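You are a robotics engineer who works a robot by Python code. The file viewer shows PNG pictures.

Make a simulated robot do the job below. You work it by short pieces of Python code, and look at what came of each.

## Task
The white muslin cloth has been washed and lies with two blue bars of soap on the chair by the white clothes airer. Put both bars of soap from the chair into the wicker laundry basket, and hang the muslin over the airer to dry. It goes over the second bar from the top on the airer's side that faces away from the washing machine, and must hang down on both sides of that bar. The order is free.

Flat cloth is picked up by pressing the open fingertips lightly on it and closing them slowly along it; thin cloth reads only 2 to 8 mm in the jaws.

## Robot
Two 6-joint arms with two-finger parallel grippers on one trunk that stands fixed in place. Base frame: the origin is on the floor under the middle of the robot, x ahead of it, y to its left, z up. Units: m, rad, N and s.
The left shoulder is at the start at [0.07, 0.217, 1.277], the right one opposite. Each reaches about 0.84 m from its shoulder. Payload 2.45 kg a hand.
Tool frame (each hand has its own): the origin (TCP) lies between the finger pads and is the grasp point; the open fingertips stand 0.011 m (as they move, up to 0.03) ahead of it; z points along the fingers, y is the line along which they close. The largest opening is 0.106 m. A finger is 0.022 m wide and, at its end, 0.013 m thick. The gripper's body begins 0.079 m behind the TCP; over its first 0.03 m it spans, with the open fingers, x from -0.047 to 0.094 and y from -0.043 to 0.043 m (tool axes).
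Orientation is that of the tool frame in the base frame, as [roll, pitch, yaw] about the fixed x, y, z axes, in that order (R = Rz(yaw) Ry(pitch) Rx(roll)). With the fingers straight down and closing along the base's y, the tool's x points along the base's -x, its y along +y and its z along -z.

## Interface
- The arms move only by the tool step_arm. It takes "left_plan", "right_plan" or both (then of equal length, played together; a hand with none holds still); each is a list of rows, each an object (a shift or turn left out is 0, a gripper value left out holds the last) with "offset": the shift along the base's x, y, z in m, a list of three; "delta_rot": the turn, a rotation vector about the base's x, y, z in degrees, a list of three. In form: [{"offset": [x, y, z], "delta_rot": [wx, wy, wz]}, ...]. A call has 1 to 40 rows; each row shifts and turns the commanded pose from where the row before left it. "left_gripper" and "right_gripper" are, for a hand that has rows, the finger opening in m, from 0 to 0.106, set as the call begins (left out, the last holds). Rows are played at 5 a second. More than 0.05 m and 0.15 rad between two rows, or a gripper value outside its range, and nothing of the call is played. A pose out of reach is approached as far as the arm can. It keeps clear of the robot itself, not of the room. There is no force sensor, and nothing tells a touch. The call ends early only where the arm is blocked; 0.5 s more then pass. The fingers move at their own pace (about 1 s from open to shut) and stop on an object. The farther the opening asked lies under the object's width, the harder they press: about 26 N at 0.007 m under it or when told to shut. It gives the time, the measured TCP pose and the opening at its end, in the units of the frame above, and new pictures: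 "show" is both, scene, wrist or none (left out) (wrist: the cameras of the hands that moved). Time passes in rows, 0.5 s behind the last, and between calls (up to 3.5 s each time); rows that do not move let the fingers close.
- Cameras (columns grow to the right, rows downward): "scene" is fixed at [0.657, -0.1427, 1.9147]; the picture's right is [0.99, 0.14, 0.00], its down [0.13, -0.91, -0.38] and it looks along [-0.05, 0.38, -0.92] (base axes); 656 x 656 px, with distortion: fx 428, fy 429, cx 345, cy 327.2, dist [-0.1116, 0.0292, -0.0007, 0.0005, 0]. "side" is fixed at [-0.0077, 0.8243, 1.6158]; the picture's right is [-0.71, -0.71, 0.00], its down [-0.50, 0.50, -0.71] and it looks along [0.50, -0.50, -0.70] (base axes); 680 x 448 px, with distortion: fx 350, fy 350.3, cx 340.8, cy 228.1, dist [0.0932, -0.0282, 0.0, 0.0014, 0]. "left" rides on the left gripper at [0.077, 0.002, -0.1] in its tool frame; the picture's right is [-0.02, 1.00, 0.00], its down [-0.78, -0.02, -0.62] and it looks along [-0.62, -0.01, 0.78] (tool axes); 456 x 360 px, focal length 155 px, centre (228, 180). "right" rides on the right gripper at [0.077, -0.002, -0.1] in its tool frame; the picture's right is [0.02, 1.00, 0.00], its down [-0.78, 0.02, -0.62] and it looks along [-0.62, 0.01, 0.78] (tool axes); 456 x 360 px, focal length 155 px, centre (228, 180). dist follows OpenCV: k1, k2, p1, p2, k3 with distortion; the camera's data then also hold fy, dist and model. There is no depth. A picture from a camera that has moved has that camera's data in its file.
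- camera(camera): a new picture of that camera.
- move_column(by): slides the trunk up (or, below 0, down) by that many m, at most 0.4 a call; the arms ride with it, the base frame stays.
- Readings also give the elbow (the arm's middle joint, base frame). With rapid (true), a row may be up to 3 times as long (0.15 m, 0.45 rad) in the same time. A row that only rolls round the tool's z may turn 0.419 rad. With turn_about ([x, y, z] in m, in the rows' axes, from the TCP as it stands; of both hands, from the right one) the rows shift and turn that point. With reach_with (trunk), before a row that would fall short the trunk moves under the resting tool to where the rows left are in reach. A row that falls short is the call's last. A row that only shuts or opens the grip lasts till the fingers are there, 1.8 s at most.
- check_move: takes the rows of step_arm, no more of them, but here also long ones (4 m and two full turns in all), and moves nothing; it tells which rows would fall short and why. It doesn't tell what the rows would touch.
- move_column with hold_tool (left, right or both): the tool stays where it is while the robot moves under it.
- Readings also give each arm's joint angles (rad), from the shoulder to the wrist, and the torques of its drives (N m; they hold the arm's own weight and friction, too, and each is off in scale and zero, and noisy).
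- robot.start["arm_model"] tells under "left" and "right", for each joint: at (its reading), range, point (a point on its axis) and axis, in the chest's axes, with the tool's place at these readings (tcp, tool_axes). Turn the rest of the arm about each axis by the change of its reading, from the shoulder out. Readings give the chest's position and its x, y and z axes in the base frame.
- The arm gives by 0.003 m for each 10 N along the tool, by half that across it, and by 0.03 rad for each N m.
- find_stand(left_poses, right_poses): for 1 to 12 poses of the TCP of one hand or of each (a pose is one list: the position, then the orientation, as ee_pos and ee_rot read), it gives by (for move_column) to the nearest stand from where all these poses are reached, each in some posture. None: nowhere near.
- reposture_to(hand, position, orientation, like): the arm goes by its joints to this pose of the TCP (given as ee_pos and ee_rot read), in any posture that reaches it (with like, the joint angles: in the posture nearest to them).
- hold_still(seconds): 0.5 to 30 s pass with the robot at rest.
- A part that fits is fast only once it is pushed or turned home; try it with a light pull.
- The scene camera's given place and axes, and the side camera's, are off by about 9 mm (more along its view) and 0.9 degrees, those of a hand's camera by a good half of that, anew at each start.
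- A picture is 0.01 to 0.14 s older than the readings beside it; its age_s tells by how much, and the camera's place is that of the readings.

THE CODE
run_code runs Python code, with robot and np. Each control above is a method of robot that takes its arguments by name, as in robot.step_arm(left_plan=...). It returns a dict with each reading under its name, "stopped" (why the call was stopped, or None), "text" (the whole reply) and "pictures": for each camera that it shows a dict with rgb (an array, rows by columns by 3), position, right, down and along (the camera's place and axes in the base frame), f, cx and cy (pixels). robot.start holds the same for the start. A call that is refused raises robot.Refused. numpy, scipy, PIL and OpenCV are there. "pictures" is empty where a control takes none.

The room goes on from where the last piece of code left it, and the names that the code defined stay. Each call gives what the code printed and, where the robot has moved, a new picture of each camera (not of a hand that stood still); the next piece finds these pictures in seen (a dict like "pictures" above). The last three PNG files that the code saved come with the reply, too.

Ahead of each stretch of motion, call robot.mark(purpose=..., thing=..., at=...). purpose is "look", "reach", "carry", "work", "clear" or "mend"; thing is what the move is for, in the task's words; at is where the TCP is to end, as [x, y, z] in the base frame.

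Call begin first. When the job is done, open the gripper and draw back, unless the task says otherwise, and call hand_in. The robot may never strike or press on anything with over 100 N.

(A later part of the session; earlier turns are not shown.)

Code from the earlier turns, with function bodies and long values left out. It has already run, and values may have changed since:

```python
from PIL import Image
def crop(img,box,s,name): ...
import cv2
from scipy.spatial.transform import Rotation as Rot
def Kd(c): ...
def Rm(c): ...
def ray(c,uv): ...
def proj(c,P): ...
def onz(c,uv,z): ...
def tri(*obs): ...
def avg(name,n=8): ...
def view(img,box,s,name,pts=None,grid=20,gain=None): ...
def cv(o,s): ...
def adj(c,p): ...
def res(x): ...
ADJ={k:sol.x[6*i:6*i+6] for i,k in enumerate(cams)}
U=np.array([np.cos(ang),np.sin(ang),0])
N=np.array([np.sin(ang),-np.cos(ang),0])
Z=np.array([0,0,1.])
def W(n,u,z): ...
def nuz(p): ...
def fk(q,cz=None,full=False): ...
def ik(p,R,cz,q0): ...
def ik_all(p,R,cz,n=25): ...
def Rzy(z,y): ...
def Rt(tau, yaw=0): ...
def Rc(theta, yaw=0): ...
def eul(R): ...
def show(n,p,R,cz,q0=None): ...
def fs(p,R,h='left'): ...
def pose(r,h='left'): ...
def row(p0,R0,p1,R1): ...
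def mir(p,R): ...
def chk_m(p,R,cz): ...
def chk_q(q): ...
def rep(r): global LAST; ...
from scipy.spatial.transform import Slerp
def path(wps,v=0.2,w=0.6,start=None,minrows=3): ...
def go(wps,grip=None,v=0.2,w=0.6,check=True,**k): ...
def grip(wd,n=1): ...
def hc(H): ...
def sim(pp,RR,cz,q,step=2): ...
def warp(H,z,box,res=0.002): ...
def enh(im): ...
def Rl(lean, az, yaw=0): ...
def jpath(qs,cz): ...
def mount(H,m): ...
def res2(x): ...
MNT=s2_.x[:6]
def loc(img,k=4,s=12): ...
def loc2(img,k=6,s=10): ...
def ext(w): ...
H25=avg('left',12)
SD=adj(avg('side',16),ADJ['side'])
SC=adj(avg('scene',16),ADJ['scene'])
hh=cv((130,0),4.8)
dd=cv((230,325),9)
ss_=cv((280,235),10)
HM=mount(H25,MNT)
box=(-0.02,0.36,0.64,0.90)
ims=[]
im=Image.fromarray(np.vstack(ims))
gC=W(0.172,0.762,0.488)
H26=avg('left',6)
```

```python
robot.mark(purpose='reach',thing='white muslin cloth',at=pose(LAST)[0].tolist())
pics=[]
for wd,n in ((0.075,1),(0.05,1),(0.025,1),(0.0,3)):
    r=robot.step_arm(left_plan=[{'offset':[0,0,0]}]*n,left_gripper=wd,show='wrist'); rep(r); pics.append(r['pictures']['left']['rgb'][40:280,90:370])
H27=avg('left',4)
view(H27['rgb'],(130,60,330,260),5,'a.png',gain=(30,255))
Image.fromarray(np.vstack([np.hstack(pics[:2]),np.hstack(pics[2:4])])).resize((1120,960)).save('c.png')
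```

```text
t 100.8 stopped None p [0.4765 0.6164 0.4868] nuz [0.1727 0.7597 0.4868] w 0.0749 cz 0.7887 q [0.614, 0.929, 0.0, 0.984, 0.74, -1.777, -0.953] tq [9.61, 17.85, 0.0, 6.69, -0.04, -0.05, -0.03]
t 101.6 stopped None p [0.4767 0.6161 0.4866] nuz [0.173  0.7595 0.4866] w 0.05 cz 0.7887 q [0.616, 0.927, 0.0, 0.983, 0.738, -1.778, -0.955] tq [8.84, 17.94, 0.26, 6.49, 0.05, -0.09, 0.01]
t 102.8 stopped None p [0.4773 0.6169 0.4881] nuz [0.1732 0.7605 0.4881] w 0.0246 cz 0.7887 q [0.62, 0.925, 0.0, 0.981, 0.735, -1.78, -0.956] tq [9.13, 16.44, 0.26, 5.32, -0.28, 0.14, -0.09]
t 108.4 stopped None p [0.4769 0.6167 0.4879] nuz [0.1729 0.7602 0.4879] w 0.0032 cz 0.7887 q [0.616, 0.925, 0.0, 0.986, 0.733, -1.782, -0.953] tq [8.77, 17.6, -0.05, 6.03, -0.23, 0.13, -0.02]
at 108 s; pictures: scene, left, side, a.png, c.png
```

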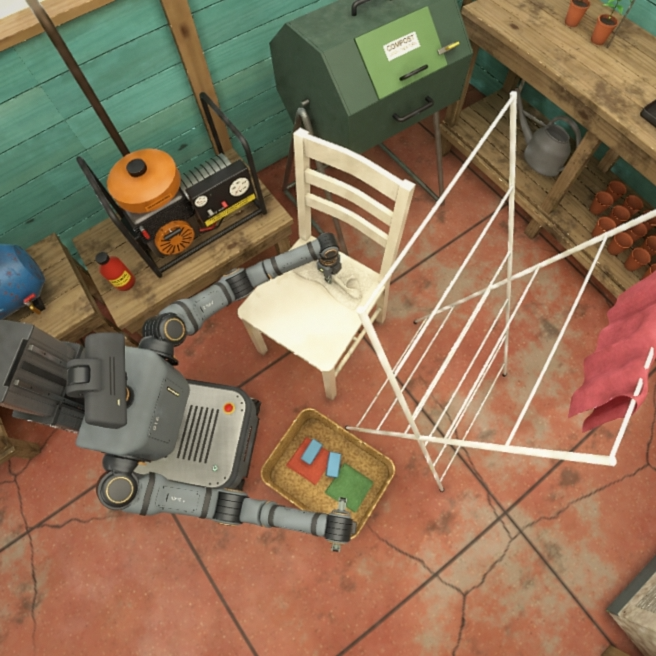

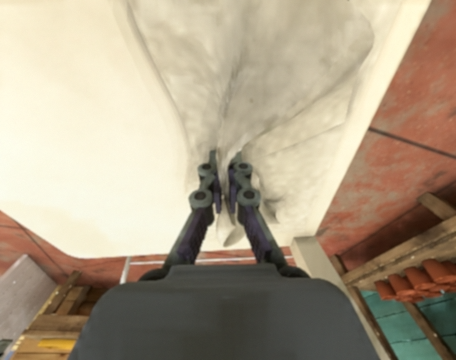

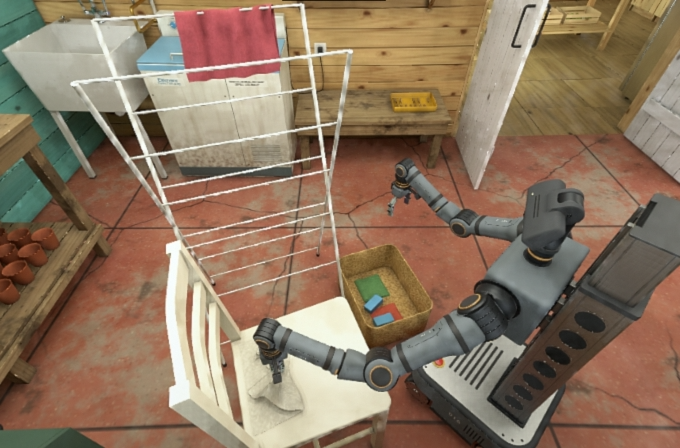

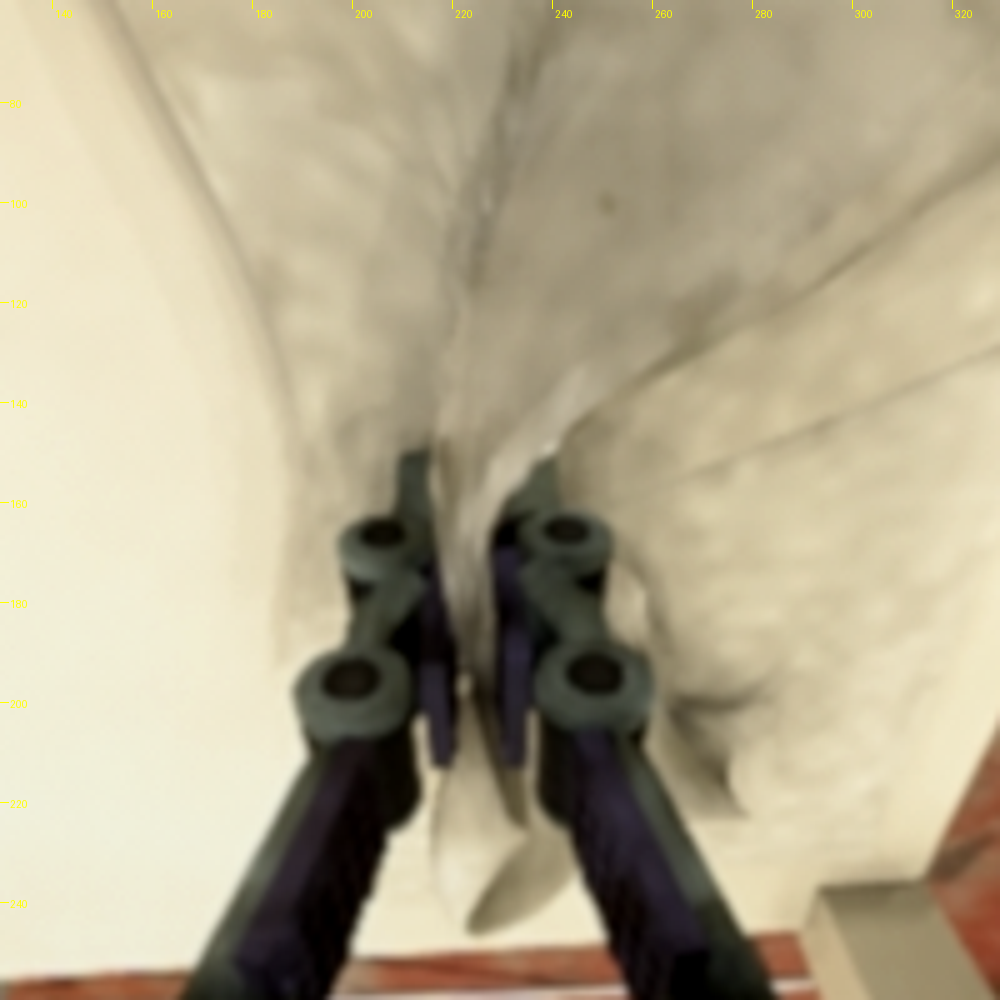

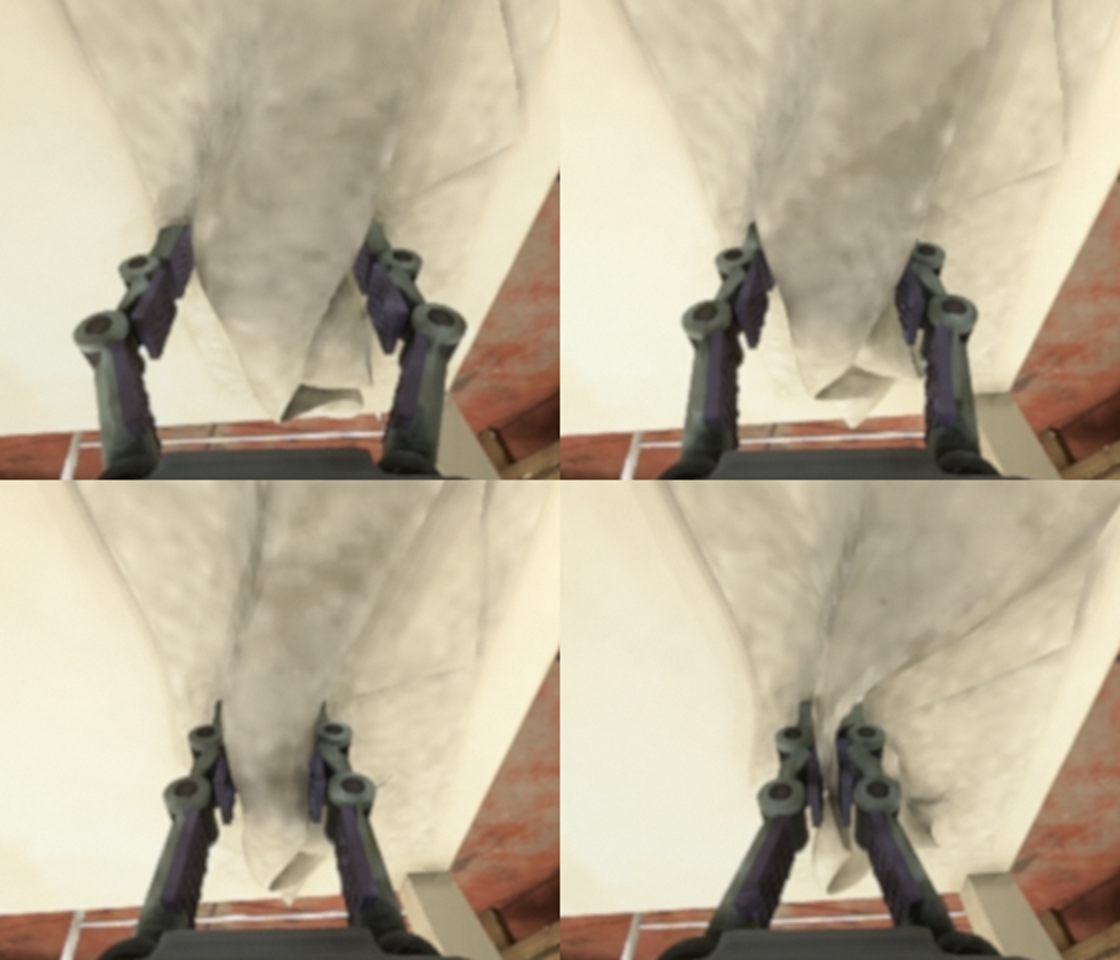

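```python
robot.mark(purpose='carry',thing='white muslin cloth',at=W(0.68,0.55,1.09).tolist())
r=go([(W(0.175,0.752,0.53),Rt(1,-4)),(W(0.19,0.725,0.59),Rt(10,-12))],v=0.07,w=0.3)
H28=avg('left',2);SD=adj(avg('side',3),ADJ['side']);SC=adj(avg('scene',3),ADJ['scene'])
view(SD['rgb'],(205,280,355,448),6,'b.png',gain=(40,255));view(SC['rgb'],(265,200,400,340),7,'c.png',gain=(40,255))
```

```text
10 rows; err [-0.0008  0.0007  0.0013]
t 110.8 stopped None p [0.4768 0.5783 0.5913] nuz [0.189  0.7253 0.5913] w 0.0029 cz 0.7887 q [0.552, 1.131, 0.0, 1.26, 1.14, -1.857, -0.899] tq [8.15, 19.88, 0.07, 4.83, 0.2, 0.2, -0.06]
at 111 s; pictures: scene, left, side, b.png, c.png
```

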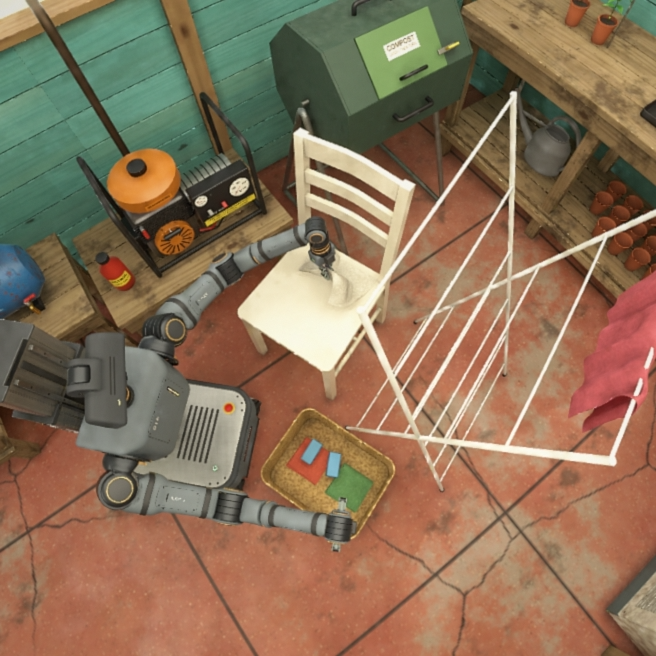

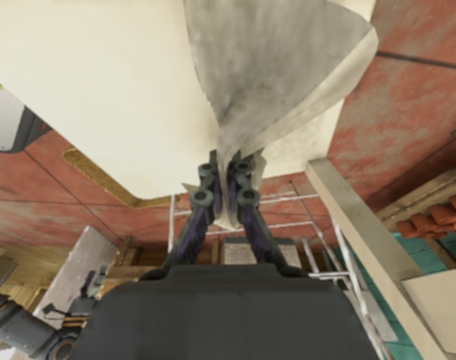

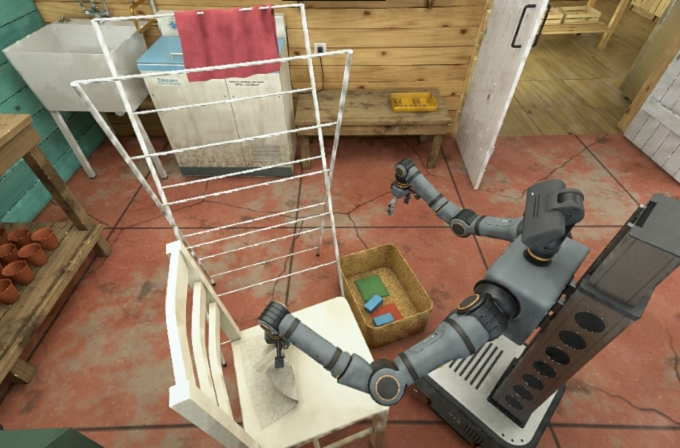

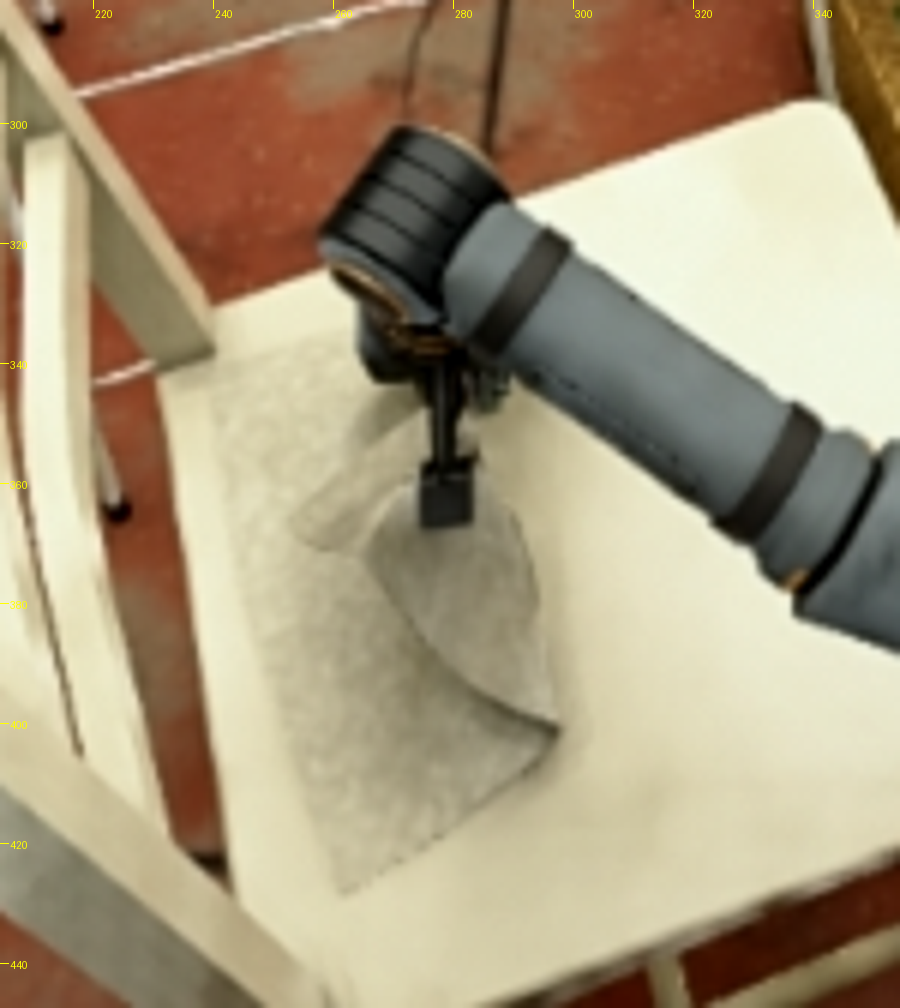

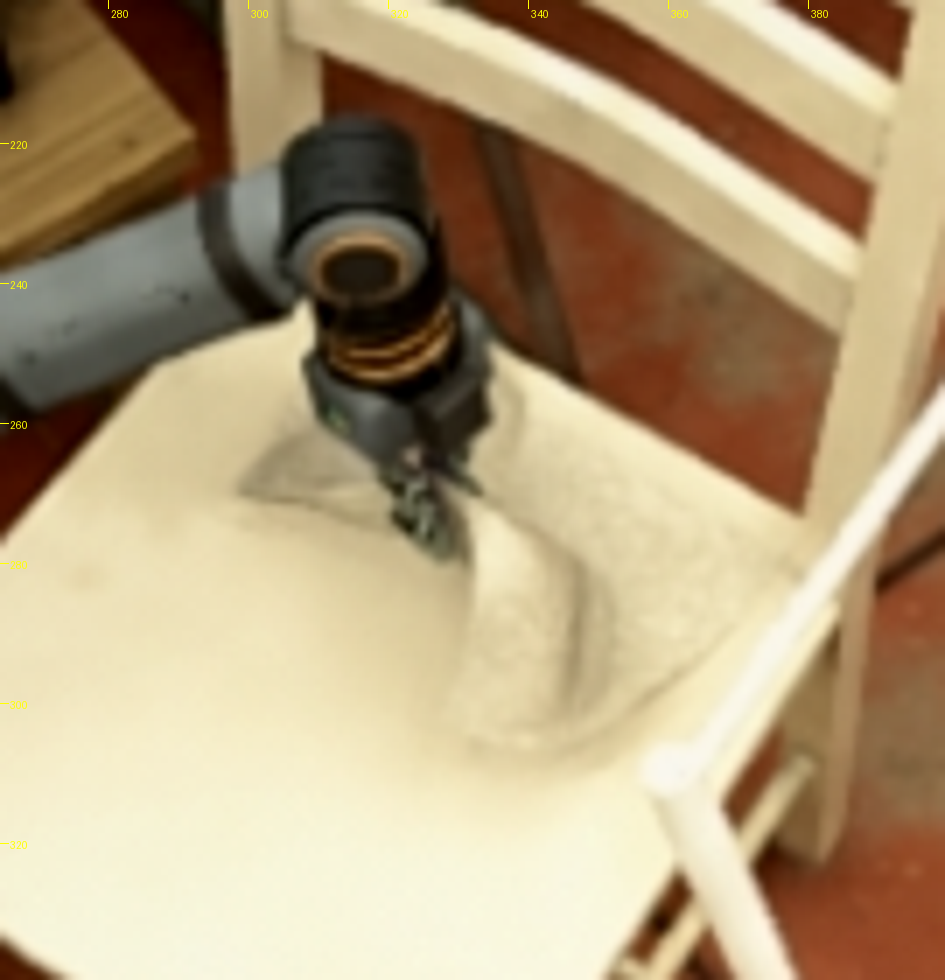

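```python
r=robot.move_column(by=0.39); rep(r)
H29=avg('left',3);SD=adj(avg('side',6),ADJ['side']);SC=adj(avg('scene',6),ADJ['scene'])
view(SD['rgb'],(130,220,380,448),4.4,'b.png',gain=(20,255));view(SC['rgb'],(230,130,420,340),5,'c.png',gain=(20,255))
view(H29['rgb'],(80,0,400,280),3.4,'a.png')
```

```text
t 117.0 stopped None p [0.4771 0.5796 0.9795] nuz [0.1887 0.7266 0.9795] w 0.0029 cz 1.177 q [0.545, 1.138, 0.0, 1.264, 1.152, -1.854, -0.895] tq [9.13, 20.3, 0.02, 4.93, 0.17, 0.05, 0.03]
at 118 s; pictures: scene, right, left, side, b.png, c.png, a.png
```

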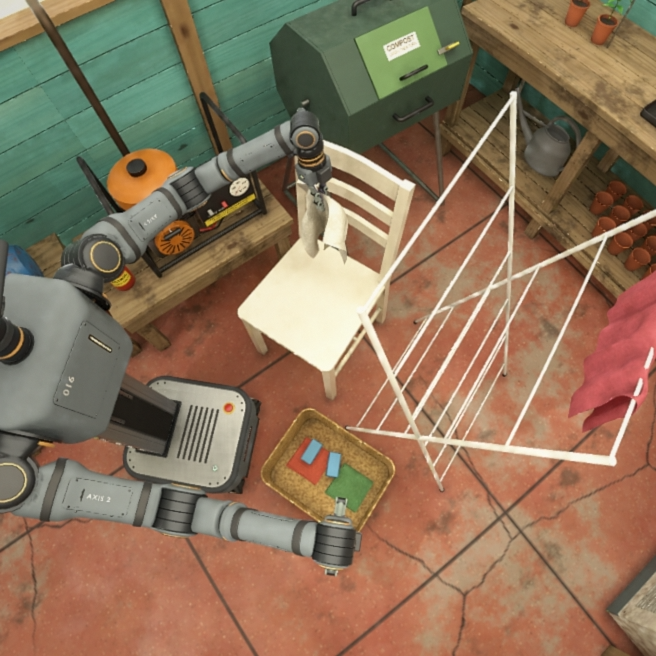

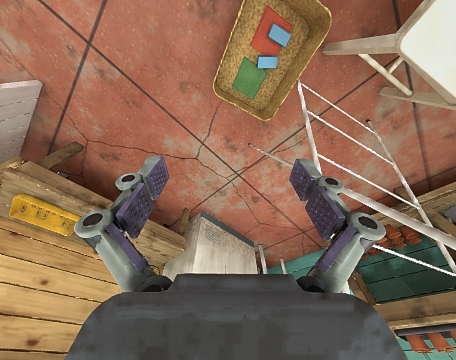

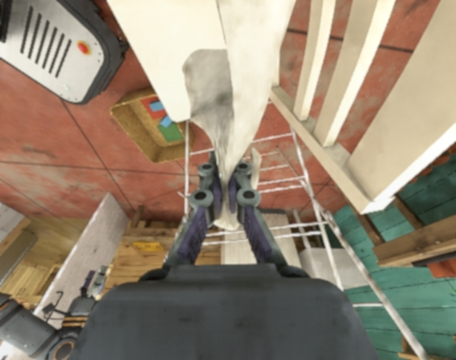

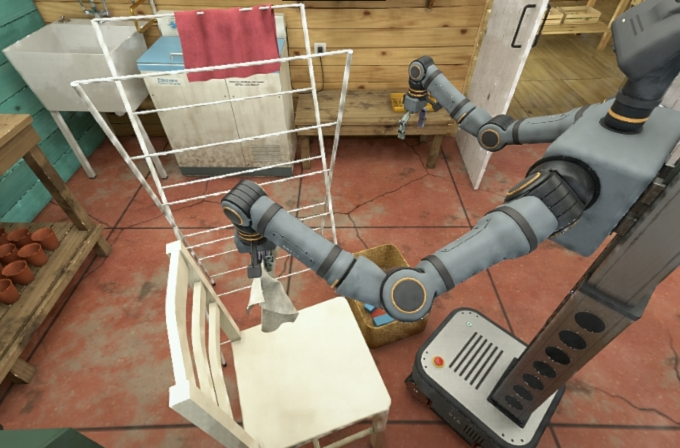

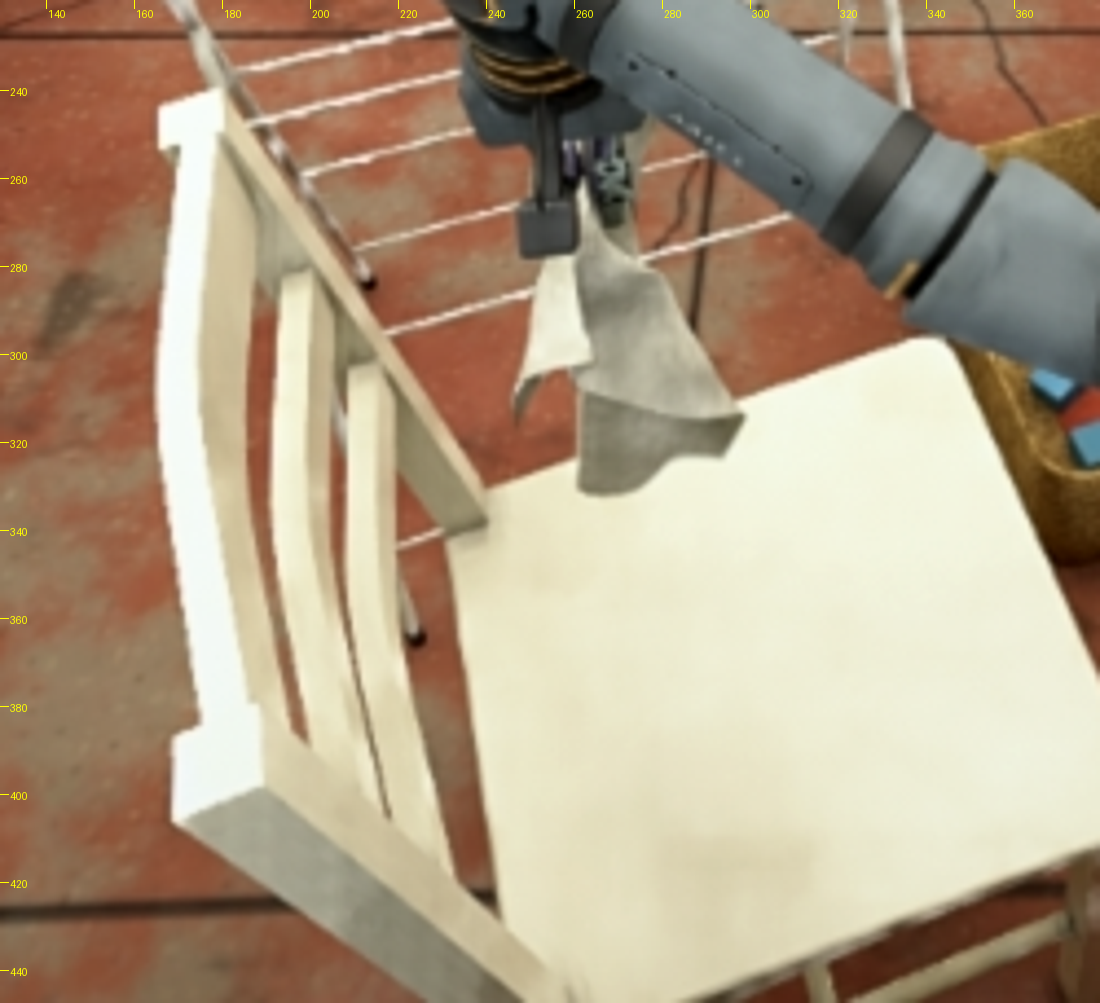

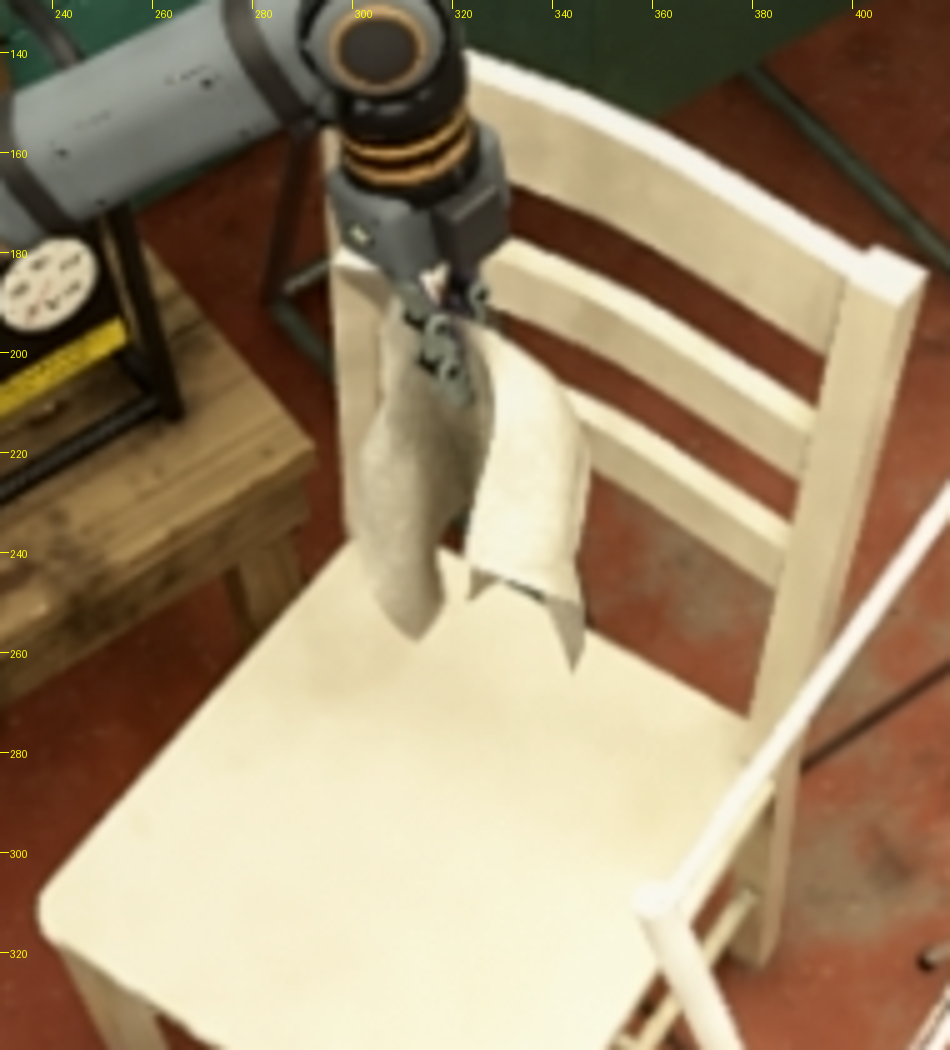

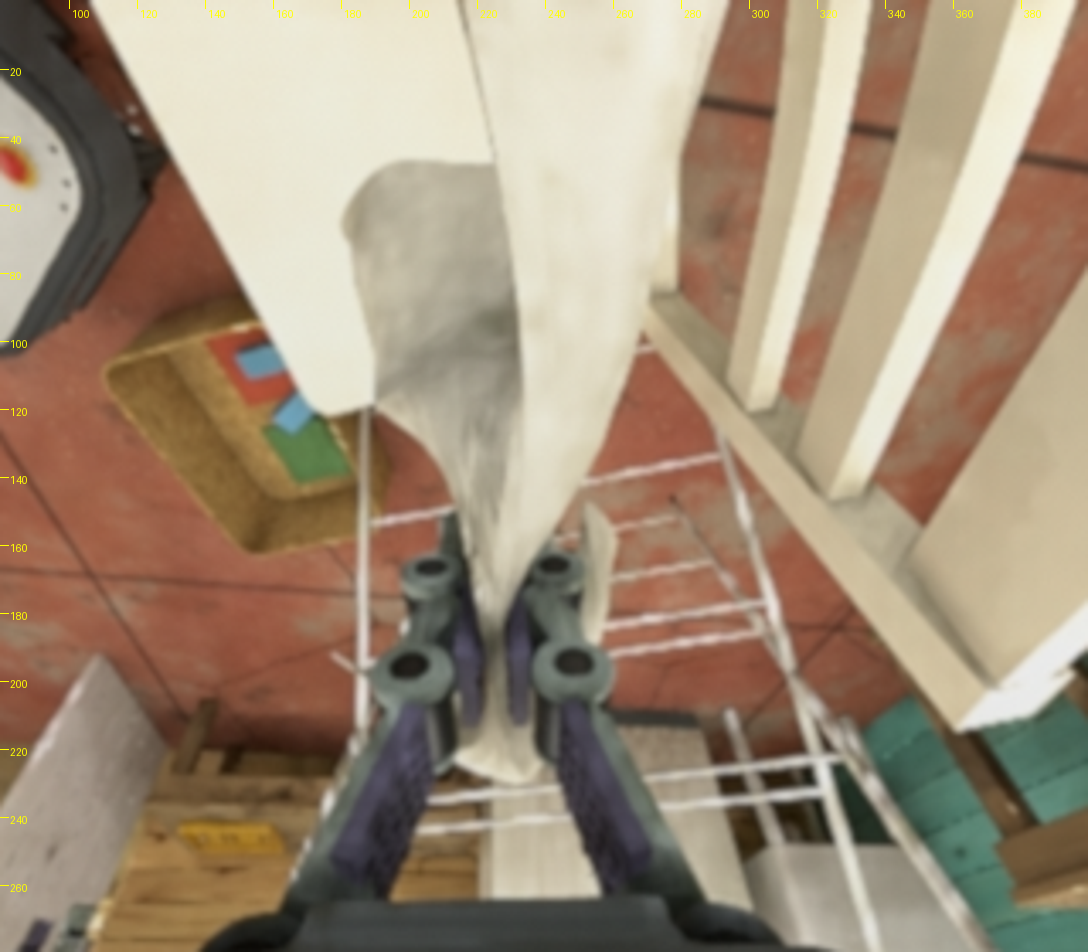

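```python
sa=cv((230,130),5);da=cv((130,220),4.4);ha=cv((80,0),3.4);HM=mount(H29,MNT)
p,R=pose(LAST);tip=p+R[:,2]*0.028;print('tip',nuz(tip))
scp={'greybot':(417,640),'whitecorner':(575,670),'whitel':(470,598),'topcorner':(337,258),'greyL':(358,470),'whiteR':(588,440),'greyR':(445,595)}
sdp={'c1':(745,415),'c2':(725,457),'c3':(590,490),'c4':(515,420),'c5':(592,362),'c6':(655,268)}
for k,v in scp.items():
    for k2,v2 in sdp.items():
        P,e=tri((SC,sa(*v)),(SD,da(*v2)))
        if e[0]<0.012: print(k,k2,nuz(P).round(3),e[0],'from tip',np.linalg.norm(P-tip).round(3))
RH=avg('right',2)
```

```text
tip [0.1936 0.7256 0.952 ]
greybot c1 [0.176 0.669 0.744] 0.0051 from tip 0.216
greybot c2 [0.166 0.684 0.717] 0.0022 from tip 0.24
whitecorner c3 [0.232 0.771 0.619] 0.001 from tip 0.338
whitecorner c5 [0.265 0.739 0.708] 0.0103 from tip 0.254
whitecorner c6 [0.283 0.695 0.774] 0.0012 from tip 0.202
topcorner c3 [0.058 0.77  0.921] 0.0101 from tip 0.146
topcorner c4 [0.079 0.776 0.947] 0.0118 from tip 0.126
topcorner c5 [0.09  0.747 0.969] 0.0016 from tip 0.107
topcorner c6 [0.11  0.715 1.007] 0.0095 from tip 0.1
at 118 s; pictures: none, as the robot has not moved
```

```python
def Rh(theta,yaw=0,roll=0):  # camera toward +U, fingers theta below horizontal toward +N
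    t=np.radians(theta); z=N*np.cos(t)-Z*np.sin(t); x=U
    return Rot.from_euler('z',yaw,degrees=True).as_matrix()@np.array([x,np.cross(z,x),z]).T@Rot.from_euler('z',roll,degrees=True).as_matrix()
cz=LAST['chest position'][2]
p,R=pose(LAST)
Rend=Rh(12); Rmid=Slerp([0,1],Rot.from_matrix([R,Rend]))(0.5).as_matrix()
wpsH=[(W(0.315,0.63,1.06),Rmid),(W(0.42,0.55,1.17),Rend)]
rows,pp,RR=path(wpsH,v=0.12,w=0.45); print(len(rows)); q=sim(pp,RR,cz,LAST['left_joint angles'])
print(robot.check_move(left_plan=rows)['text'])
for tp,th in [((0.60,1.17),8),((0.68,1.165),8),((0.70,1.14),12),((0.69,1.09),25),((0.67,1.075),33)]:
    Rr_=Rh(th); P=W(tp[0],0.55,tp[1])-Rr_[:,2]*0.028; q,e=ik(P,Rr_,cz,q); print(tp,th,q.round(2),round(e,3),nuz(fk(q,cz,True)[2][5]).round(3))
```

```text
22
0 [0.189 0.727 0.98 ] [ 0.57  1.12  0.    1.24  1.12 -1.86 -0.91] 0.0 elb [-0.05  0.51  1.08] wr [0.151 0.735 1.193]
2 [0.204 0.715 0.987] [ 0.48  1.18  0.    1.35  1.22 -1.76 -0.88] 0.0 elb [-0.07  0.51  1.09] wr [0.154 0.714 1.198]
4 [0.23  0.695 1.001] [ 0.31  1.32  0.    1.52  1.39 -1.54 -0.85] 0.0 elb [-0.1   0.51  1.12] wr [0.158 0.679 1.205]
6 [0.255 0.676 1.017] [ 0.1   1.57  0.    1.65  1.61 -1.21 -0.86] 0.002 elb [-0.13  0.51  1.18] wr [0.164 0.649 1.211]
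8 [0.28  0.657 1.033] [ 0.11  1.57  0.    1.73  1.57 -1.12 -0.89] 0.008 elb [-0.13  0.51  1.18] wr [0.174 0.624 1.217]
10 [0.304 0.639 1.051] [ 0.12  1.57  0.    1.8   1.53 -1.02 -0.92] 0.012 elb [-0.13  0.51  1.18] wr [0.181 0.602 1.221]
12 [0.326 0.621 1.069] [ 0.13  1.57  0.    1.86  1.49 -0.9  -0.97] 0.014 elb [-0.13  0.51  1.18] wr [0.186 0.583 1.222]
14 [0.348 0.605 1.089] [ 0.13  1.57  0.    1.91  1.46 -0.78 -1.04] 0.013 elb [-0.13  0.51  1.18] wr [0.19  0.568 1.221]
16 [0.37  0.588 1.11 ] [ 0.12  1.57  0.    1.94  1.45 -0.64 -1.13] 0.01 elb [-0.13  0.51  1.18] wr [0.192 0.557 1.218]
18 [0.39  0.573 1.133] [ 0.11  1.57  0.    1.96  1.47 -0.49 -1.26] 0.004 elb [-0.13  0.51  1.18] wr [0.193 0.551 1.214]
20 [0.41  0.558 1.157] [ 0.27  1.29  0.    1.95  1.41 -0.62 -1.52] 0.0 elb [-0.1   0.51  1.11] wr [0.2   0.549 1.214]
22 [0.42 0.55 1.17] [ 0.35  1.17  0.    1.93  1.41 -0.68 -1.66] 0.0 elb [-0.08  0.5   1.08] wr [0.208 0.55  1.215]
left hand would fall short: row 6, 7, 8, 9, 10, 11, 12, 13, 14, 15, 17, 19, 20 (row 6: the arm can't take that pose from this posture; short by 0.007 m and 0.035 rad; another posture of the arm reaches the last pose; with reach_with the robot looks for a place from which the rows are in reach)
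(0.6, 1.17) 8 [ 0.83  0.37  0.    1.45  0.93 -0.97 -2.02] 0.0 [0.357 0.55  1.204]
(0.68, 1.165) 8 [ 1.06  0.2   0.    1.05  0.87 -0.86 -2.21] 0.0 [0.437 0.55  1.199]
(0.7, 1.14) 12 [ 1.13  0.17  0.    0.89  0.83 -0.85 -2.25] 0.0 [0.46  0.55  1.191]
(0.69, 1.09) 25 [ 1.17  0.16  0.    0.82  0.66 -1.01 -2.17] 0.0 [0.468 0.55  1.194]
(0.67, 1.075) 33 [ 1.18  0.16  0.    0.85  0.57 -1.16 -2.11] 0.0 [0.465 0.55  1.208]
at 118 s; pictures: scene, side
```

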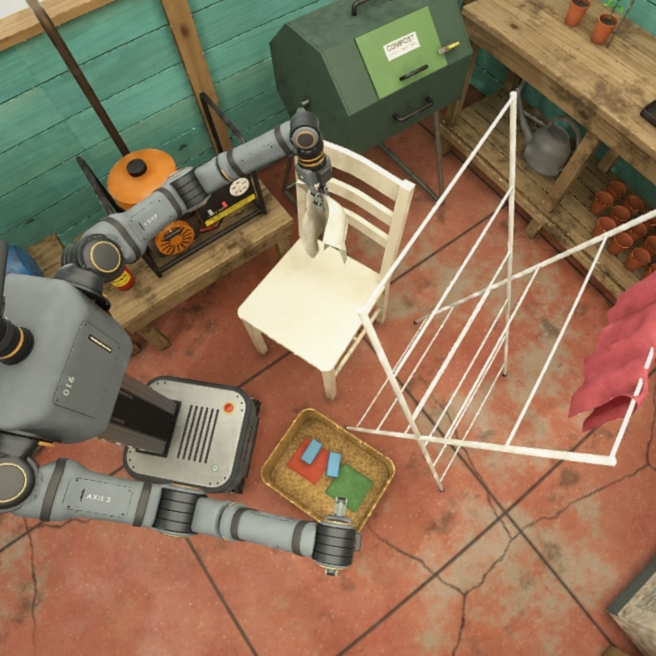

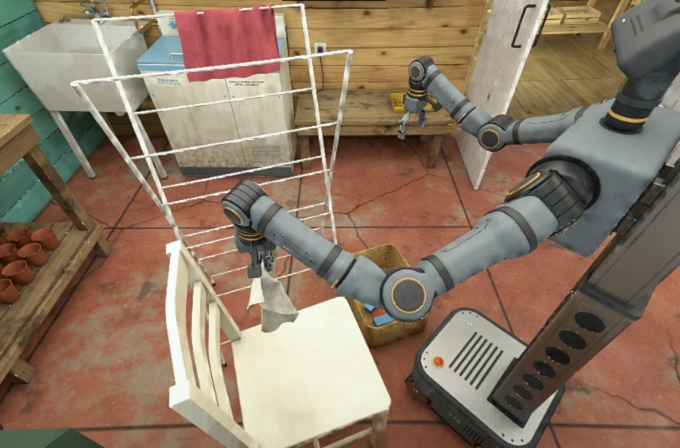

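```python
sl=Slerp([0,1],Rot.from_matrix([R,Rend]))
def fromwrist(w,R_): return (w+R_[:,2]*0.217,R_)
wpsH=[fromwrist(W(0.205,0.695,1.197),sl(0.25).as_matrix()),fromwrist(W(0.235,0.63,1.204),sl(0.6).as_matrix()),fromwrist(W(0.232,0.55,1.218),Rend)]
rows,pp,RR=path(wpsH,v=0.12,w=0.45); q=sim(pp,RR,cz,LAST['left_joint angles'],4)
r=go(wpsH,v=0.12,w=0.45)
def shots():
    global HL,SD,SC
    HL=avg('left',3);SD=adj(avg('side',5),ADJ['side']);SC=adj(avg('scene',5),ADJ['scene'])
    view(SD['rgb'],(170,20,390,240),5,'b.png');view(SC['rgb'],(310,170,510,400),5,'c.png');view(HL['rgb'],(40,0,420,280),3,'a.png')
shots()
```

```text
0 [0.189 0.727 0.98 ] [ 0.57  1.12  0.    1.24  1.12 -1.86 -0.91] 0.0 elb [-0.05  0.51  1.08] wr [0.151 0.735 1.193]
4 [0.261 0.728 0.992] [ 0.65  0.99  0.    1.28  1.   -1.74 -1.04] 0.0 elb [-0.02  0.5   1.07] wr [0.189 0.712 1.196]
8 [0.334 0.714 1.018] [ 0.65  0.92  0.    1.39  0.99 -1.53 -1.17] 0.0 elb [-0.01  0.5   1.05] wr [0.218 0.677 1.198]
12 [0.393 0.683 1.059] [ 0.63  0.87  0.    1.51  1.01 -1.33 -1.32] 0.0 elb [0.   0.49 1.04] wr [0.236 0.641 1.203]
16 [0.419 0.631 1.105] [ 0.52  0.94  0.    1.7   1.14 -1.09 -1.45] 0.0 elb [-0.03  0.49  1.04] wr [0.23  0.599 1.206]
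20 [0.44  0.569 1.157] [ 0.49  0.93  0.    1.84  1.23 -0.91 -1.65] 0.0 elb [-0.03  0.49  1.04] wr [0.231 0.56  1.214]
22 [0.444 0.55  1.173] [ 0.49  0.92  0.    1.87  1.26 -0.87 -1.71] 0.0 elb [-0.03  0.49  1.03] wr [0.232 0.55  1.218]
22 rows; err [ 0.0001 -0.0013  0.0015]
t 123.1 stopped None p [0.6346 0.3105 1.1744] nuz [0.4449 0.5488 1.1744] w 0.0029 cz 1.1767 q [0.49, 0.934, 0.0, 1.881, 1.257, -0.866, -1.695] tq [10.25, 13.04, -0.01, 4.05, 0.17, 1.43, -0.09]
at 124 s; pictures: scene, left, side, b.png, c.png, a.png
```

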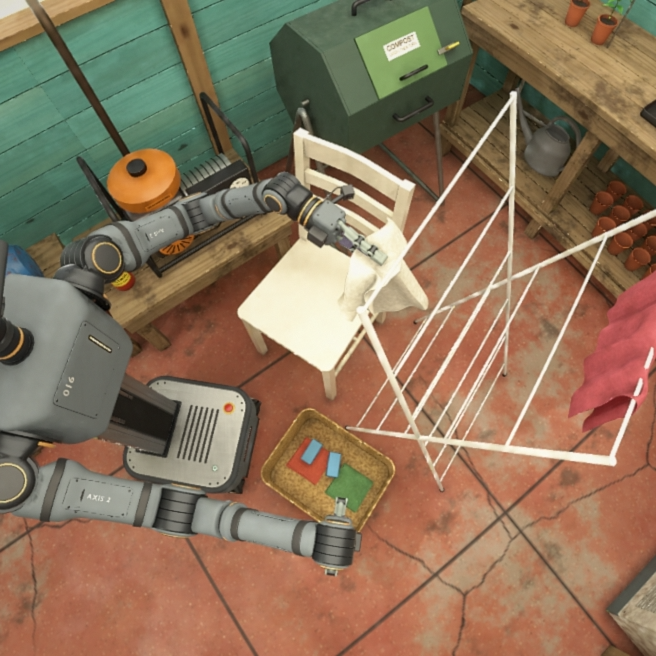

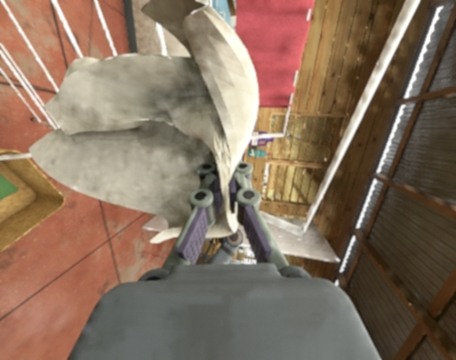

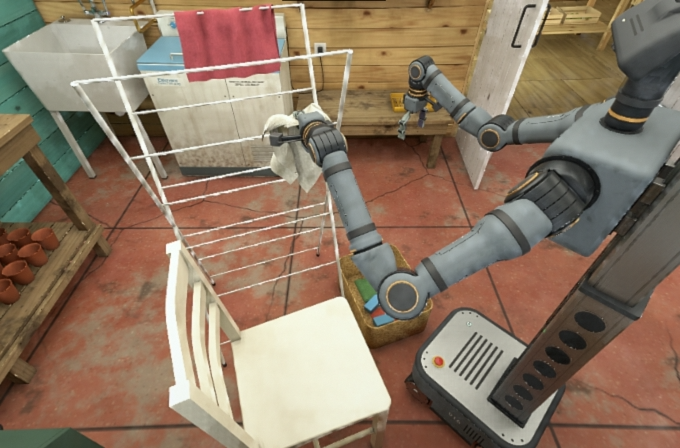

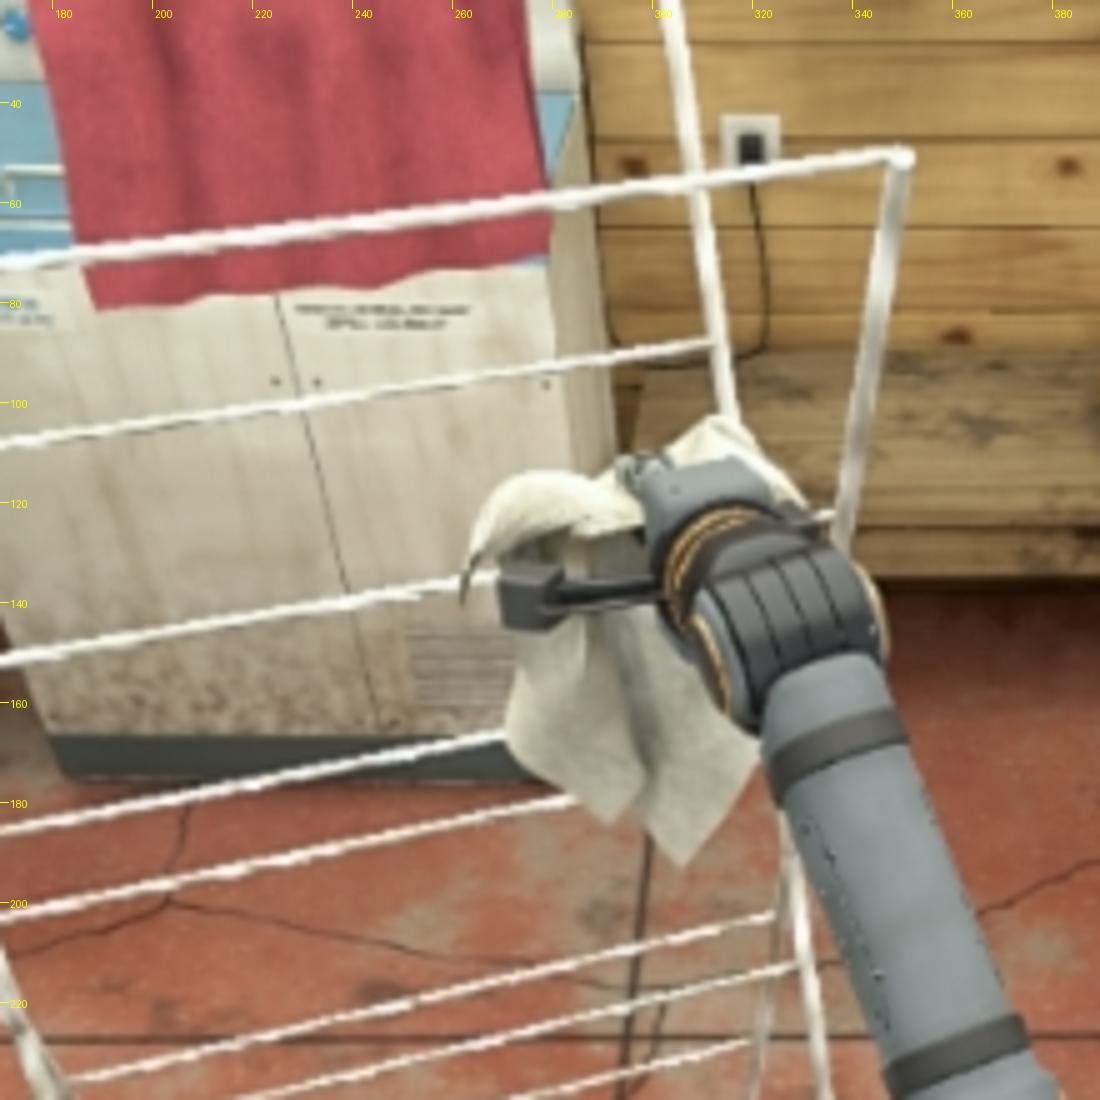

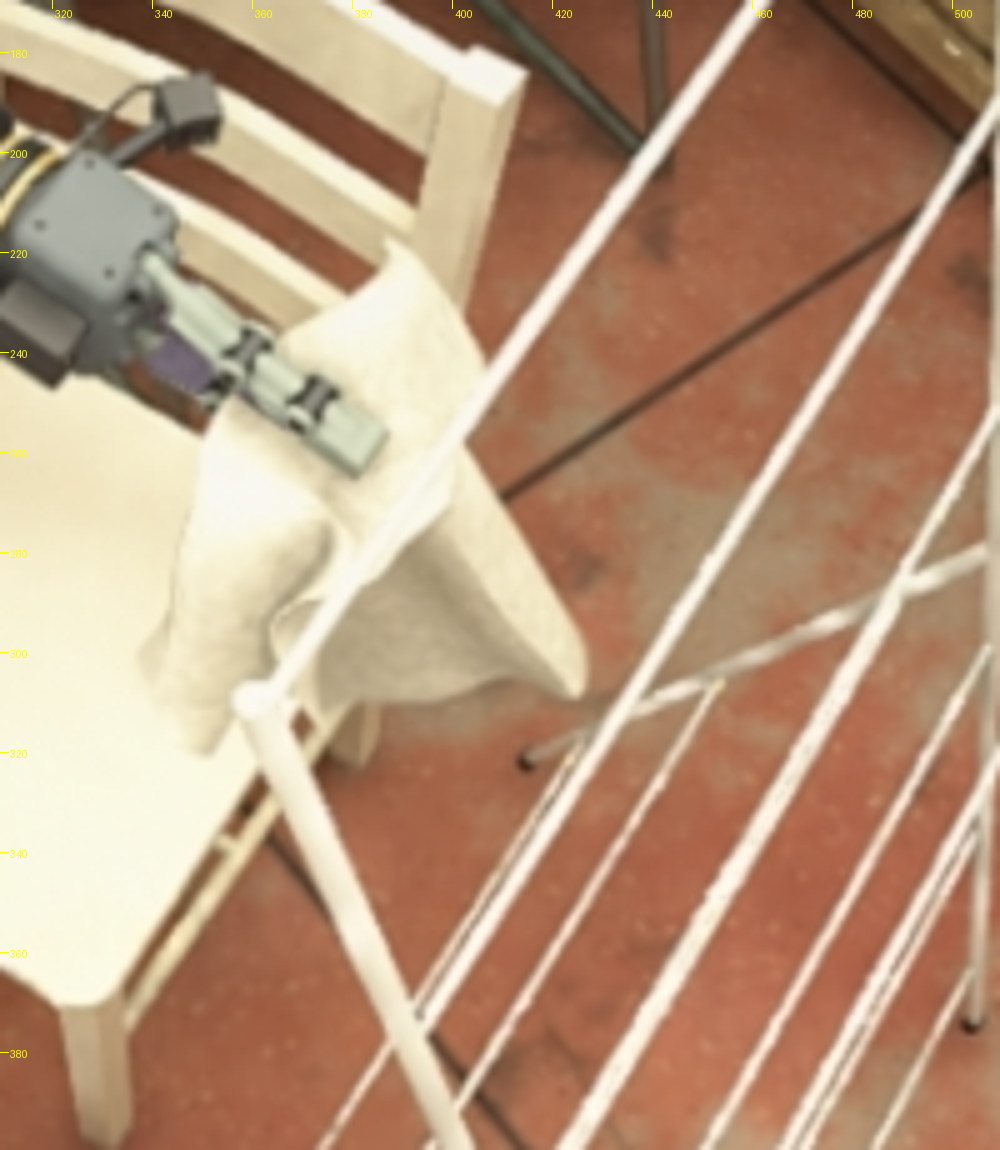

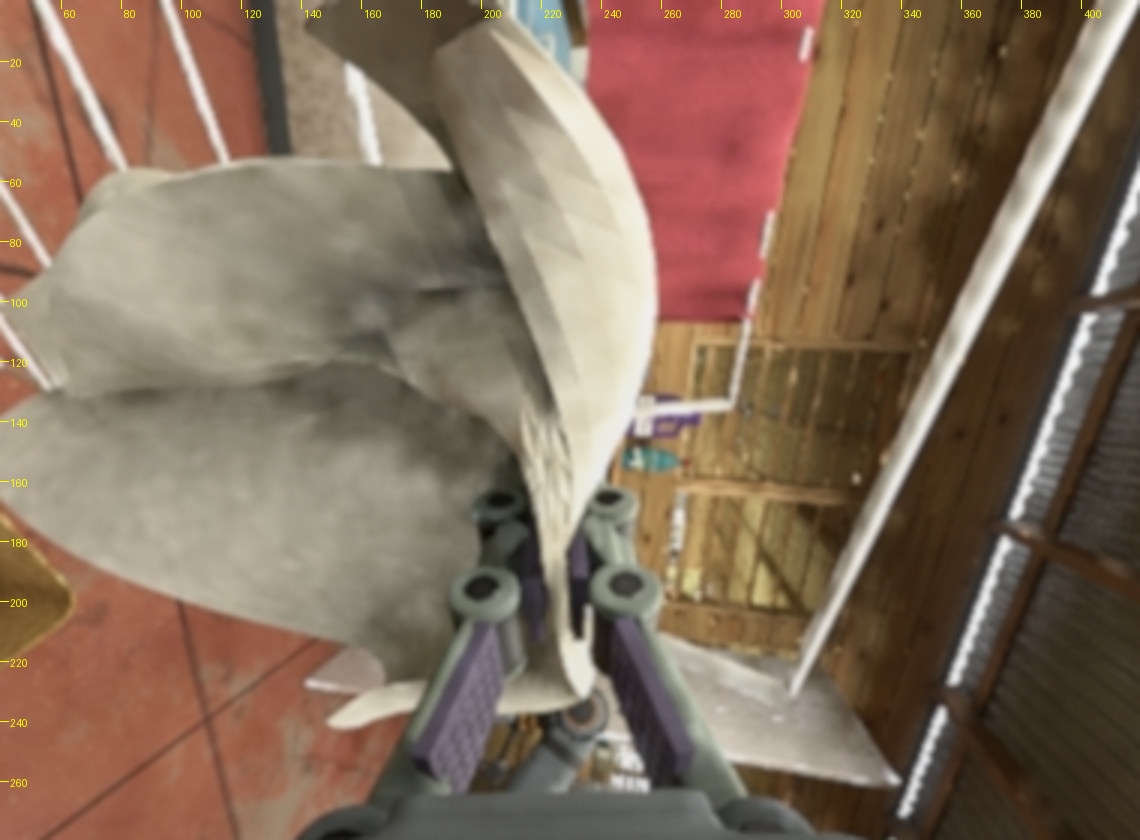

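```python
da=cv((170,20),5);sa=cv((310,170),5);ha=cv((40,0),3);HM=mount(HL,MNT)
p,R=pose(LAST);tip=p+R[:,2]*0.028;print('tip',nuz(tip))
S_={'front':(580,695),'mleft':(205,755),'mleft2':(140,665),'ucorner':(388,240),'bot':(345,705),'bot2':(510,680),'peak':(445,500)}
D_={'t1':(682,866),'t2':(612,825),'uc':(463,607),'tl':(505,740),'pk':(718,416),'tr':(760,760)}
H_={'h1':(-35,450),'h2':(15,330),'uc':(305,25),'m1':(328,723),'m2':(305,686),'h3':(115,170)}
cams_={'S':(SC,sa,S_),'D':(SD,da,D_),'H':(HM,ha,H_)}
for a_,b_ in (('S','D'),('S','H'),('D','H')):
    for k,v in cams_[a_][2].items():
        for k2,v2 in cams_[b_][2].items():
            P,e=tri((cams_[a_][0],cams_[a_][1](*v)),(cams_[b_][0],cams_[b_][1](*v2)))
            if e[0]<0.005 and np.linalg.norm(P-tip)<0.33: print(a_,k,b_,k2,nuz(P).round(3),e[0],'from tip',np.linalg.norm(P-tip).round(3))
print('b1N',nuz(tri((SD,da(900,158)),(SC,sa(258,703)),(HM,ha(793,692)))[0]))
def barpts(n_,z): return [W(n_,u_,z) for u_ in np.arange(0.39,1.0,0.03)]
view(HL['rgb'],(0,0,456,280),2.6,'a.png',pts=proj(HM,barpts(0.52,1.2845)[:10]+barpts(0.6036,1.053)[:14])-0.5)
```

```text
tip [0.4723 0.5488 1.1687]
S ucorner D uc [0.419 0.657 1.148] 0.002 from tip 0.122
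S peak D tl [0.481 0.635 1.022] 0.0033 from tip 0.17
S front H h3 [0.578 0.626 0.934] 0.0044 from tip 0.269
S mleft2 H m1 [0.425 0.458 1.083] 0.0003 from tip 0.134
S peak H h3 [0.485 0.626 1.039] 0.0034 from tip 0.151
D t1 H h1 [0.468 0.543 0.918] 0.0029 from tip 0.25
D t2 H h2 [0.504 0.579 0.931] 0.0005 from tip 0.241
D uc H uc [0.468 0.65  1.12 ] 0.0015 from tip 0.112
D tl H h3 [0.536 0.63  0.986] 0.001 from tip 0.21
b1N [0.5205 0.3906 1.2888]
at 124 s; pictures: a.png
```

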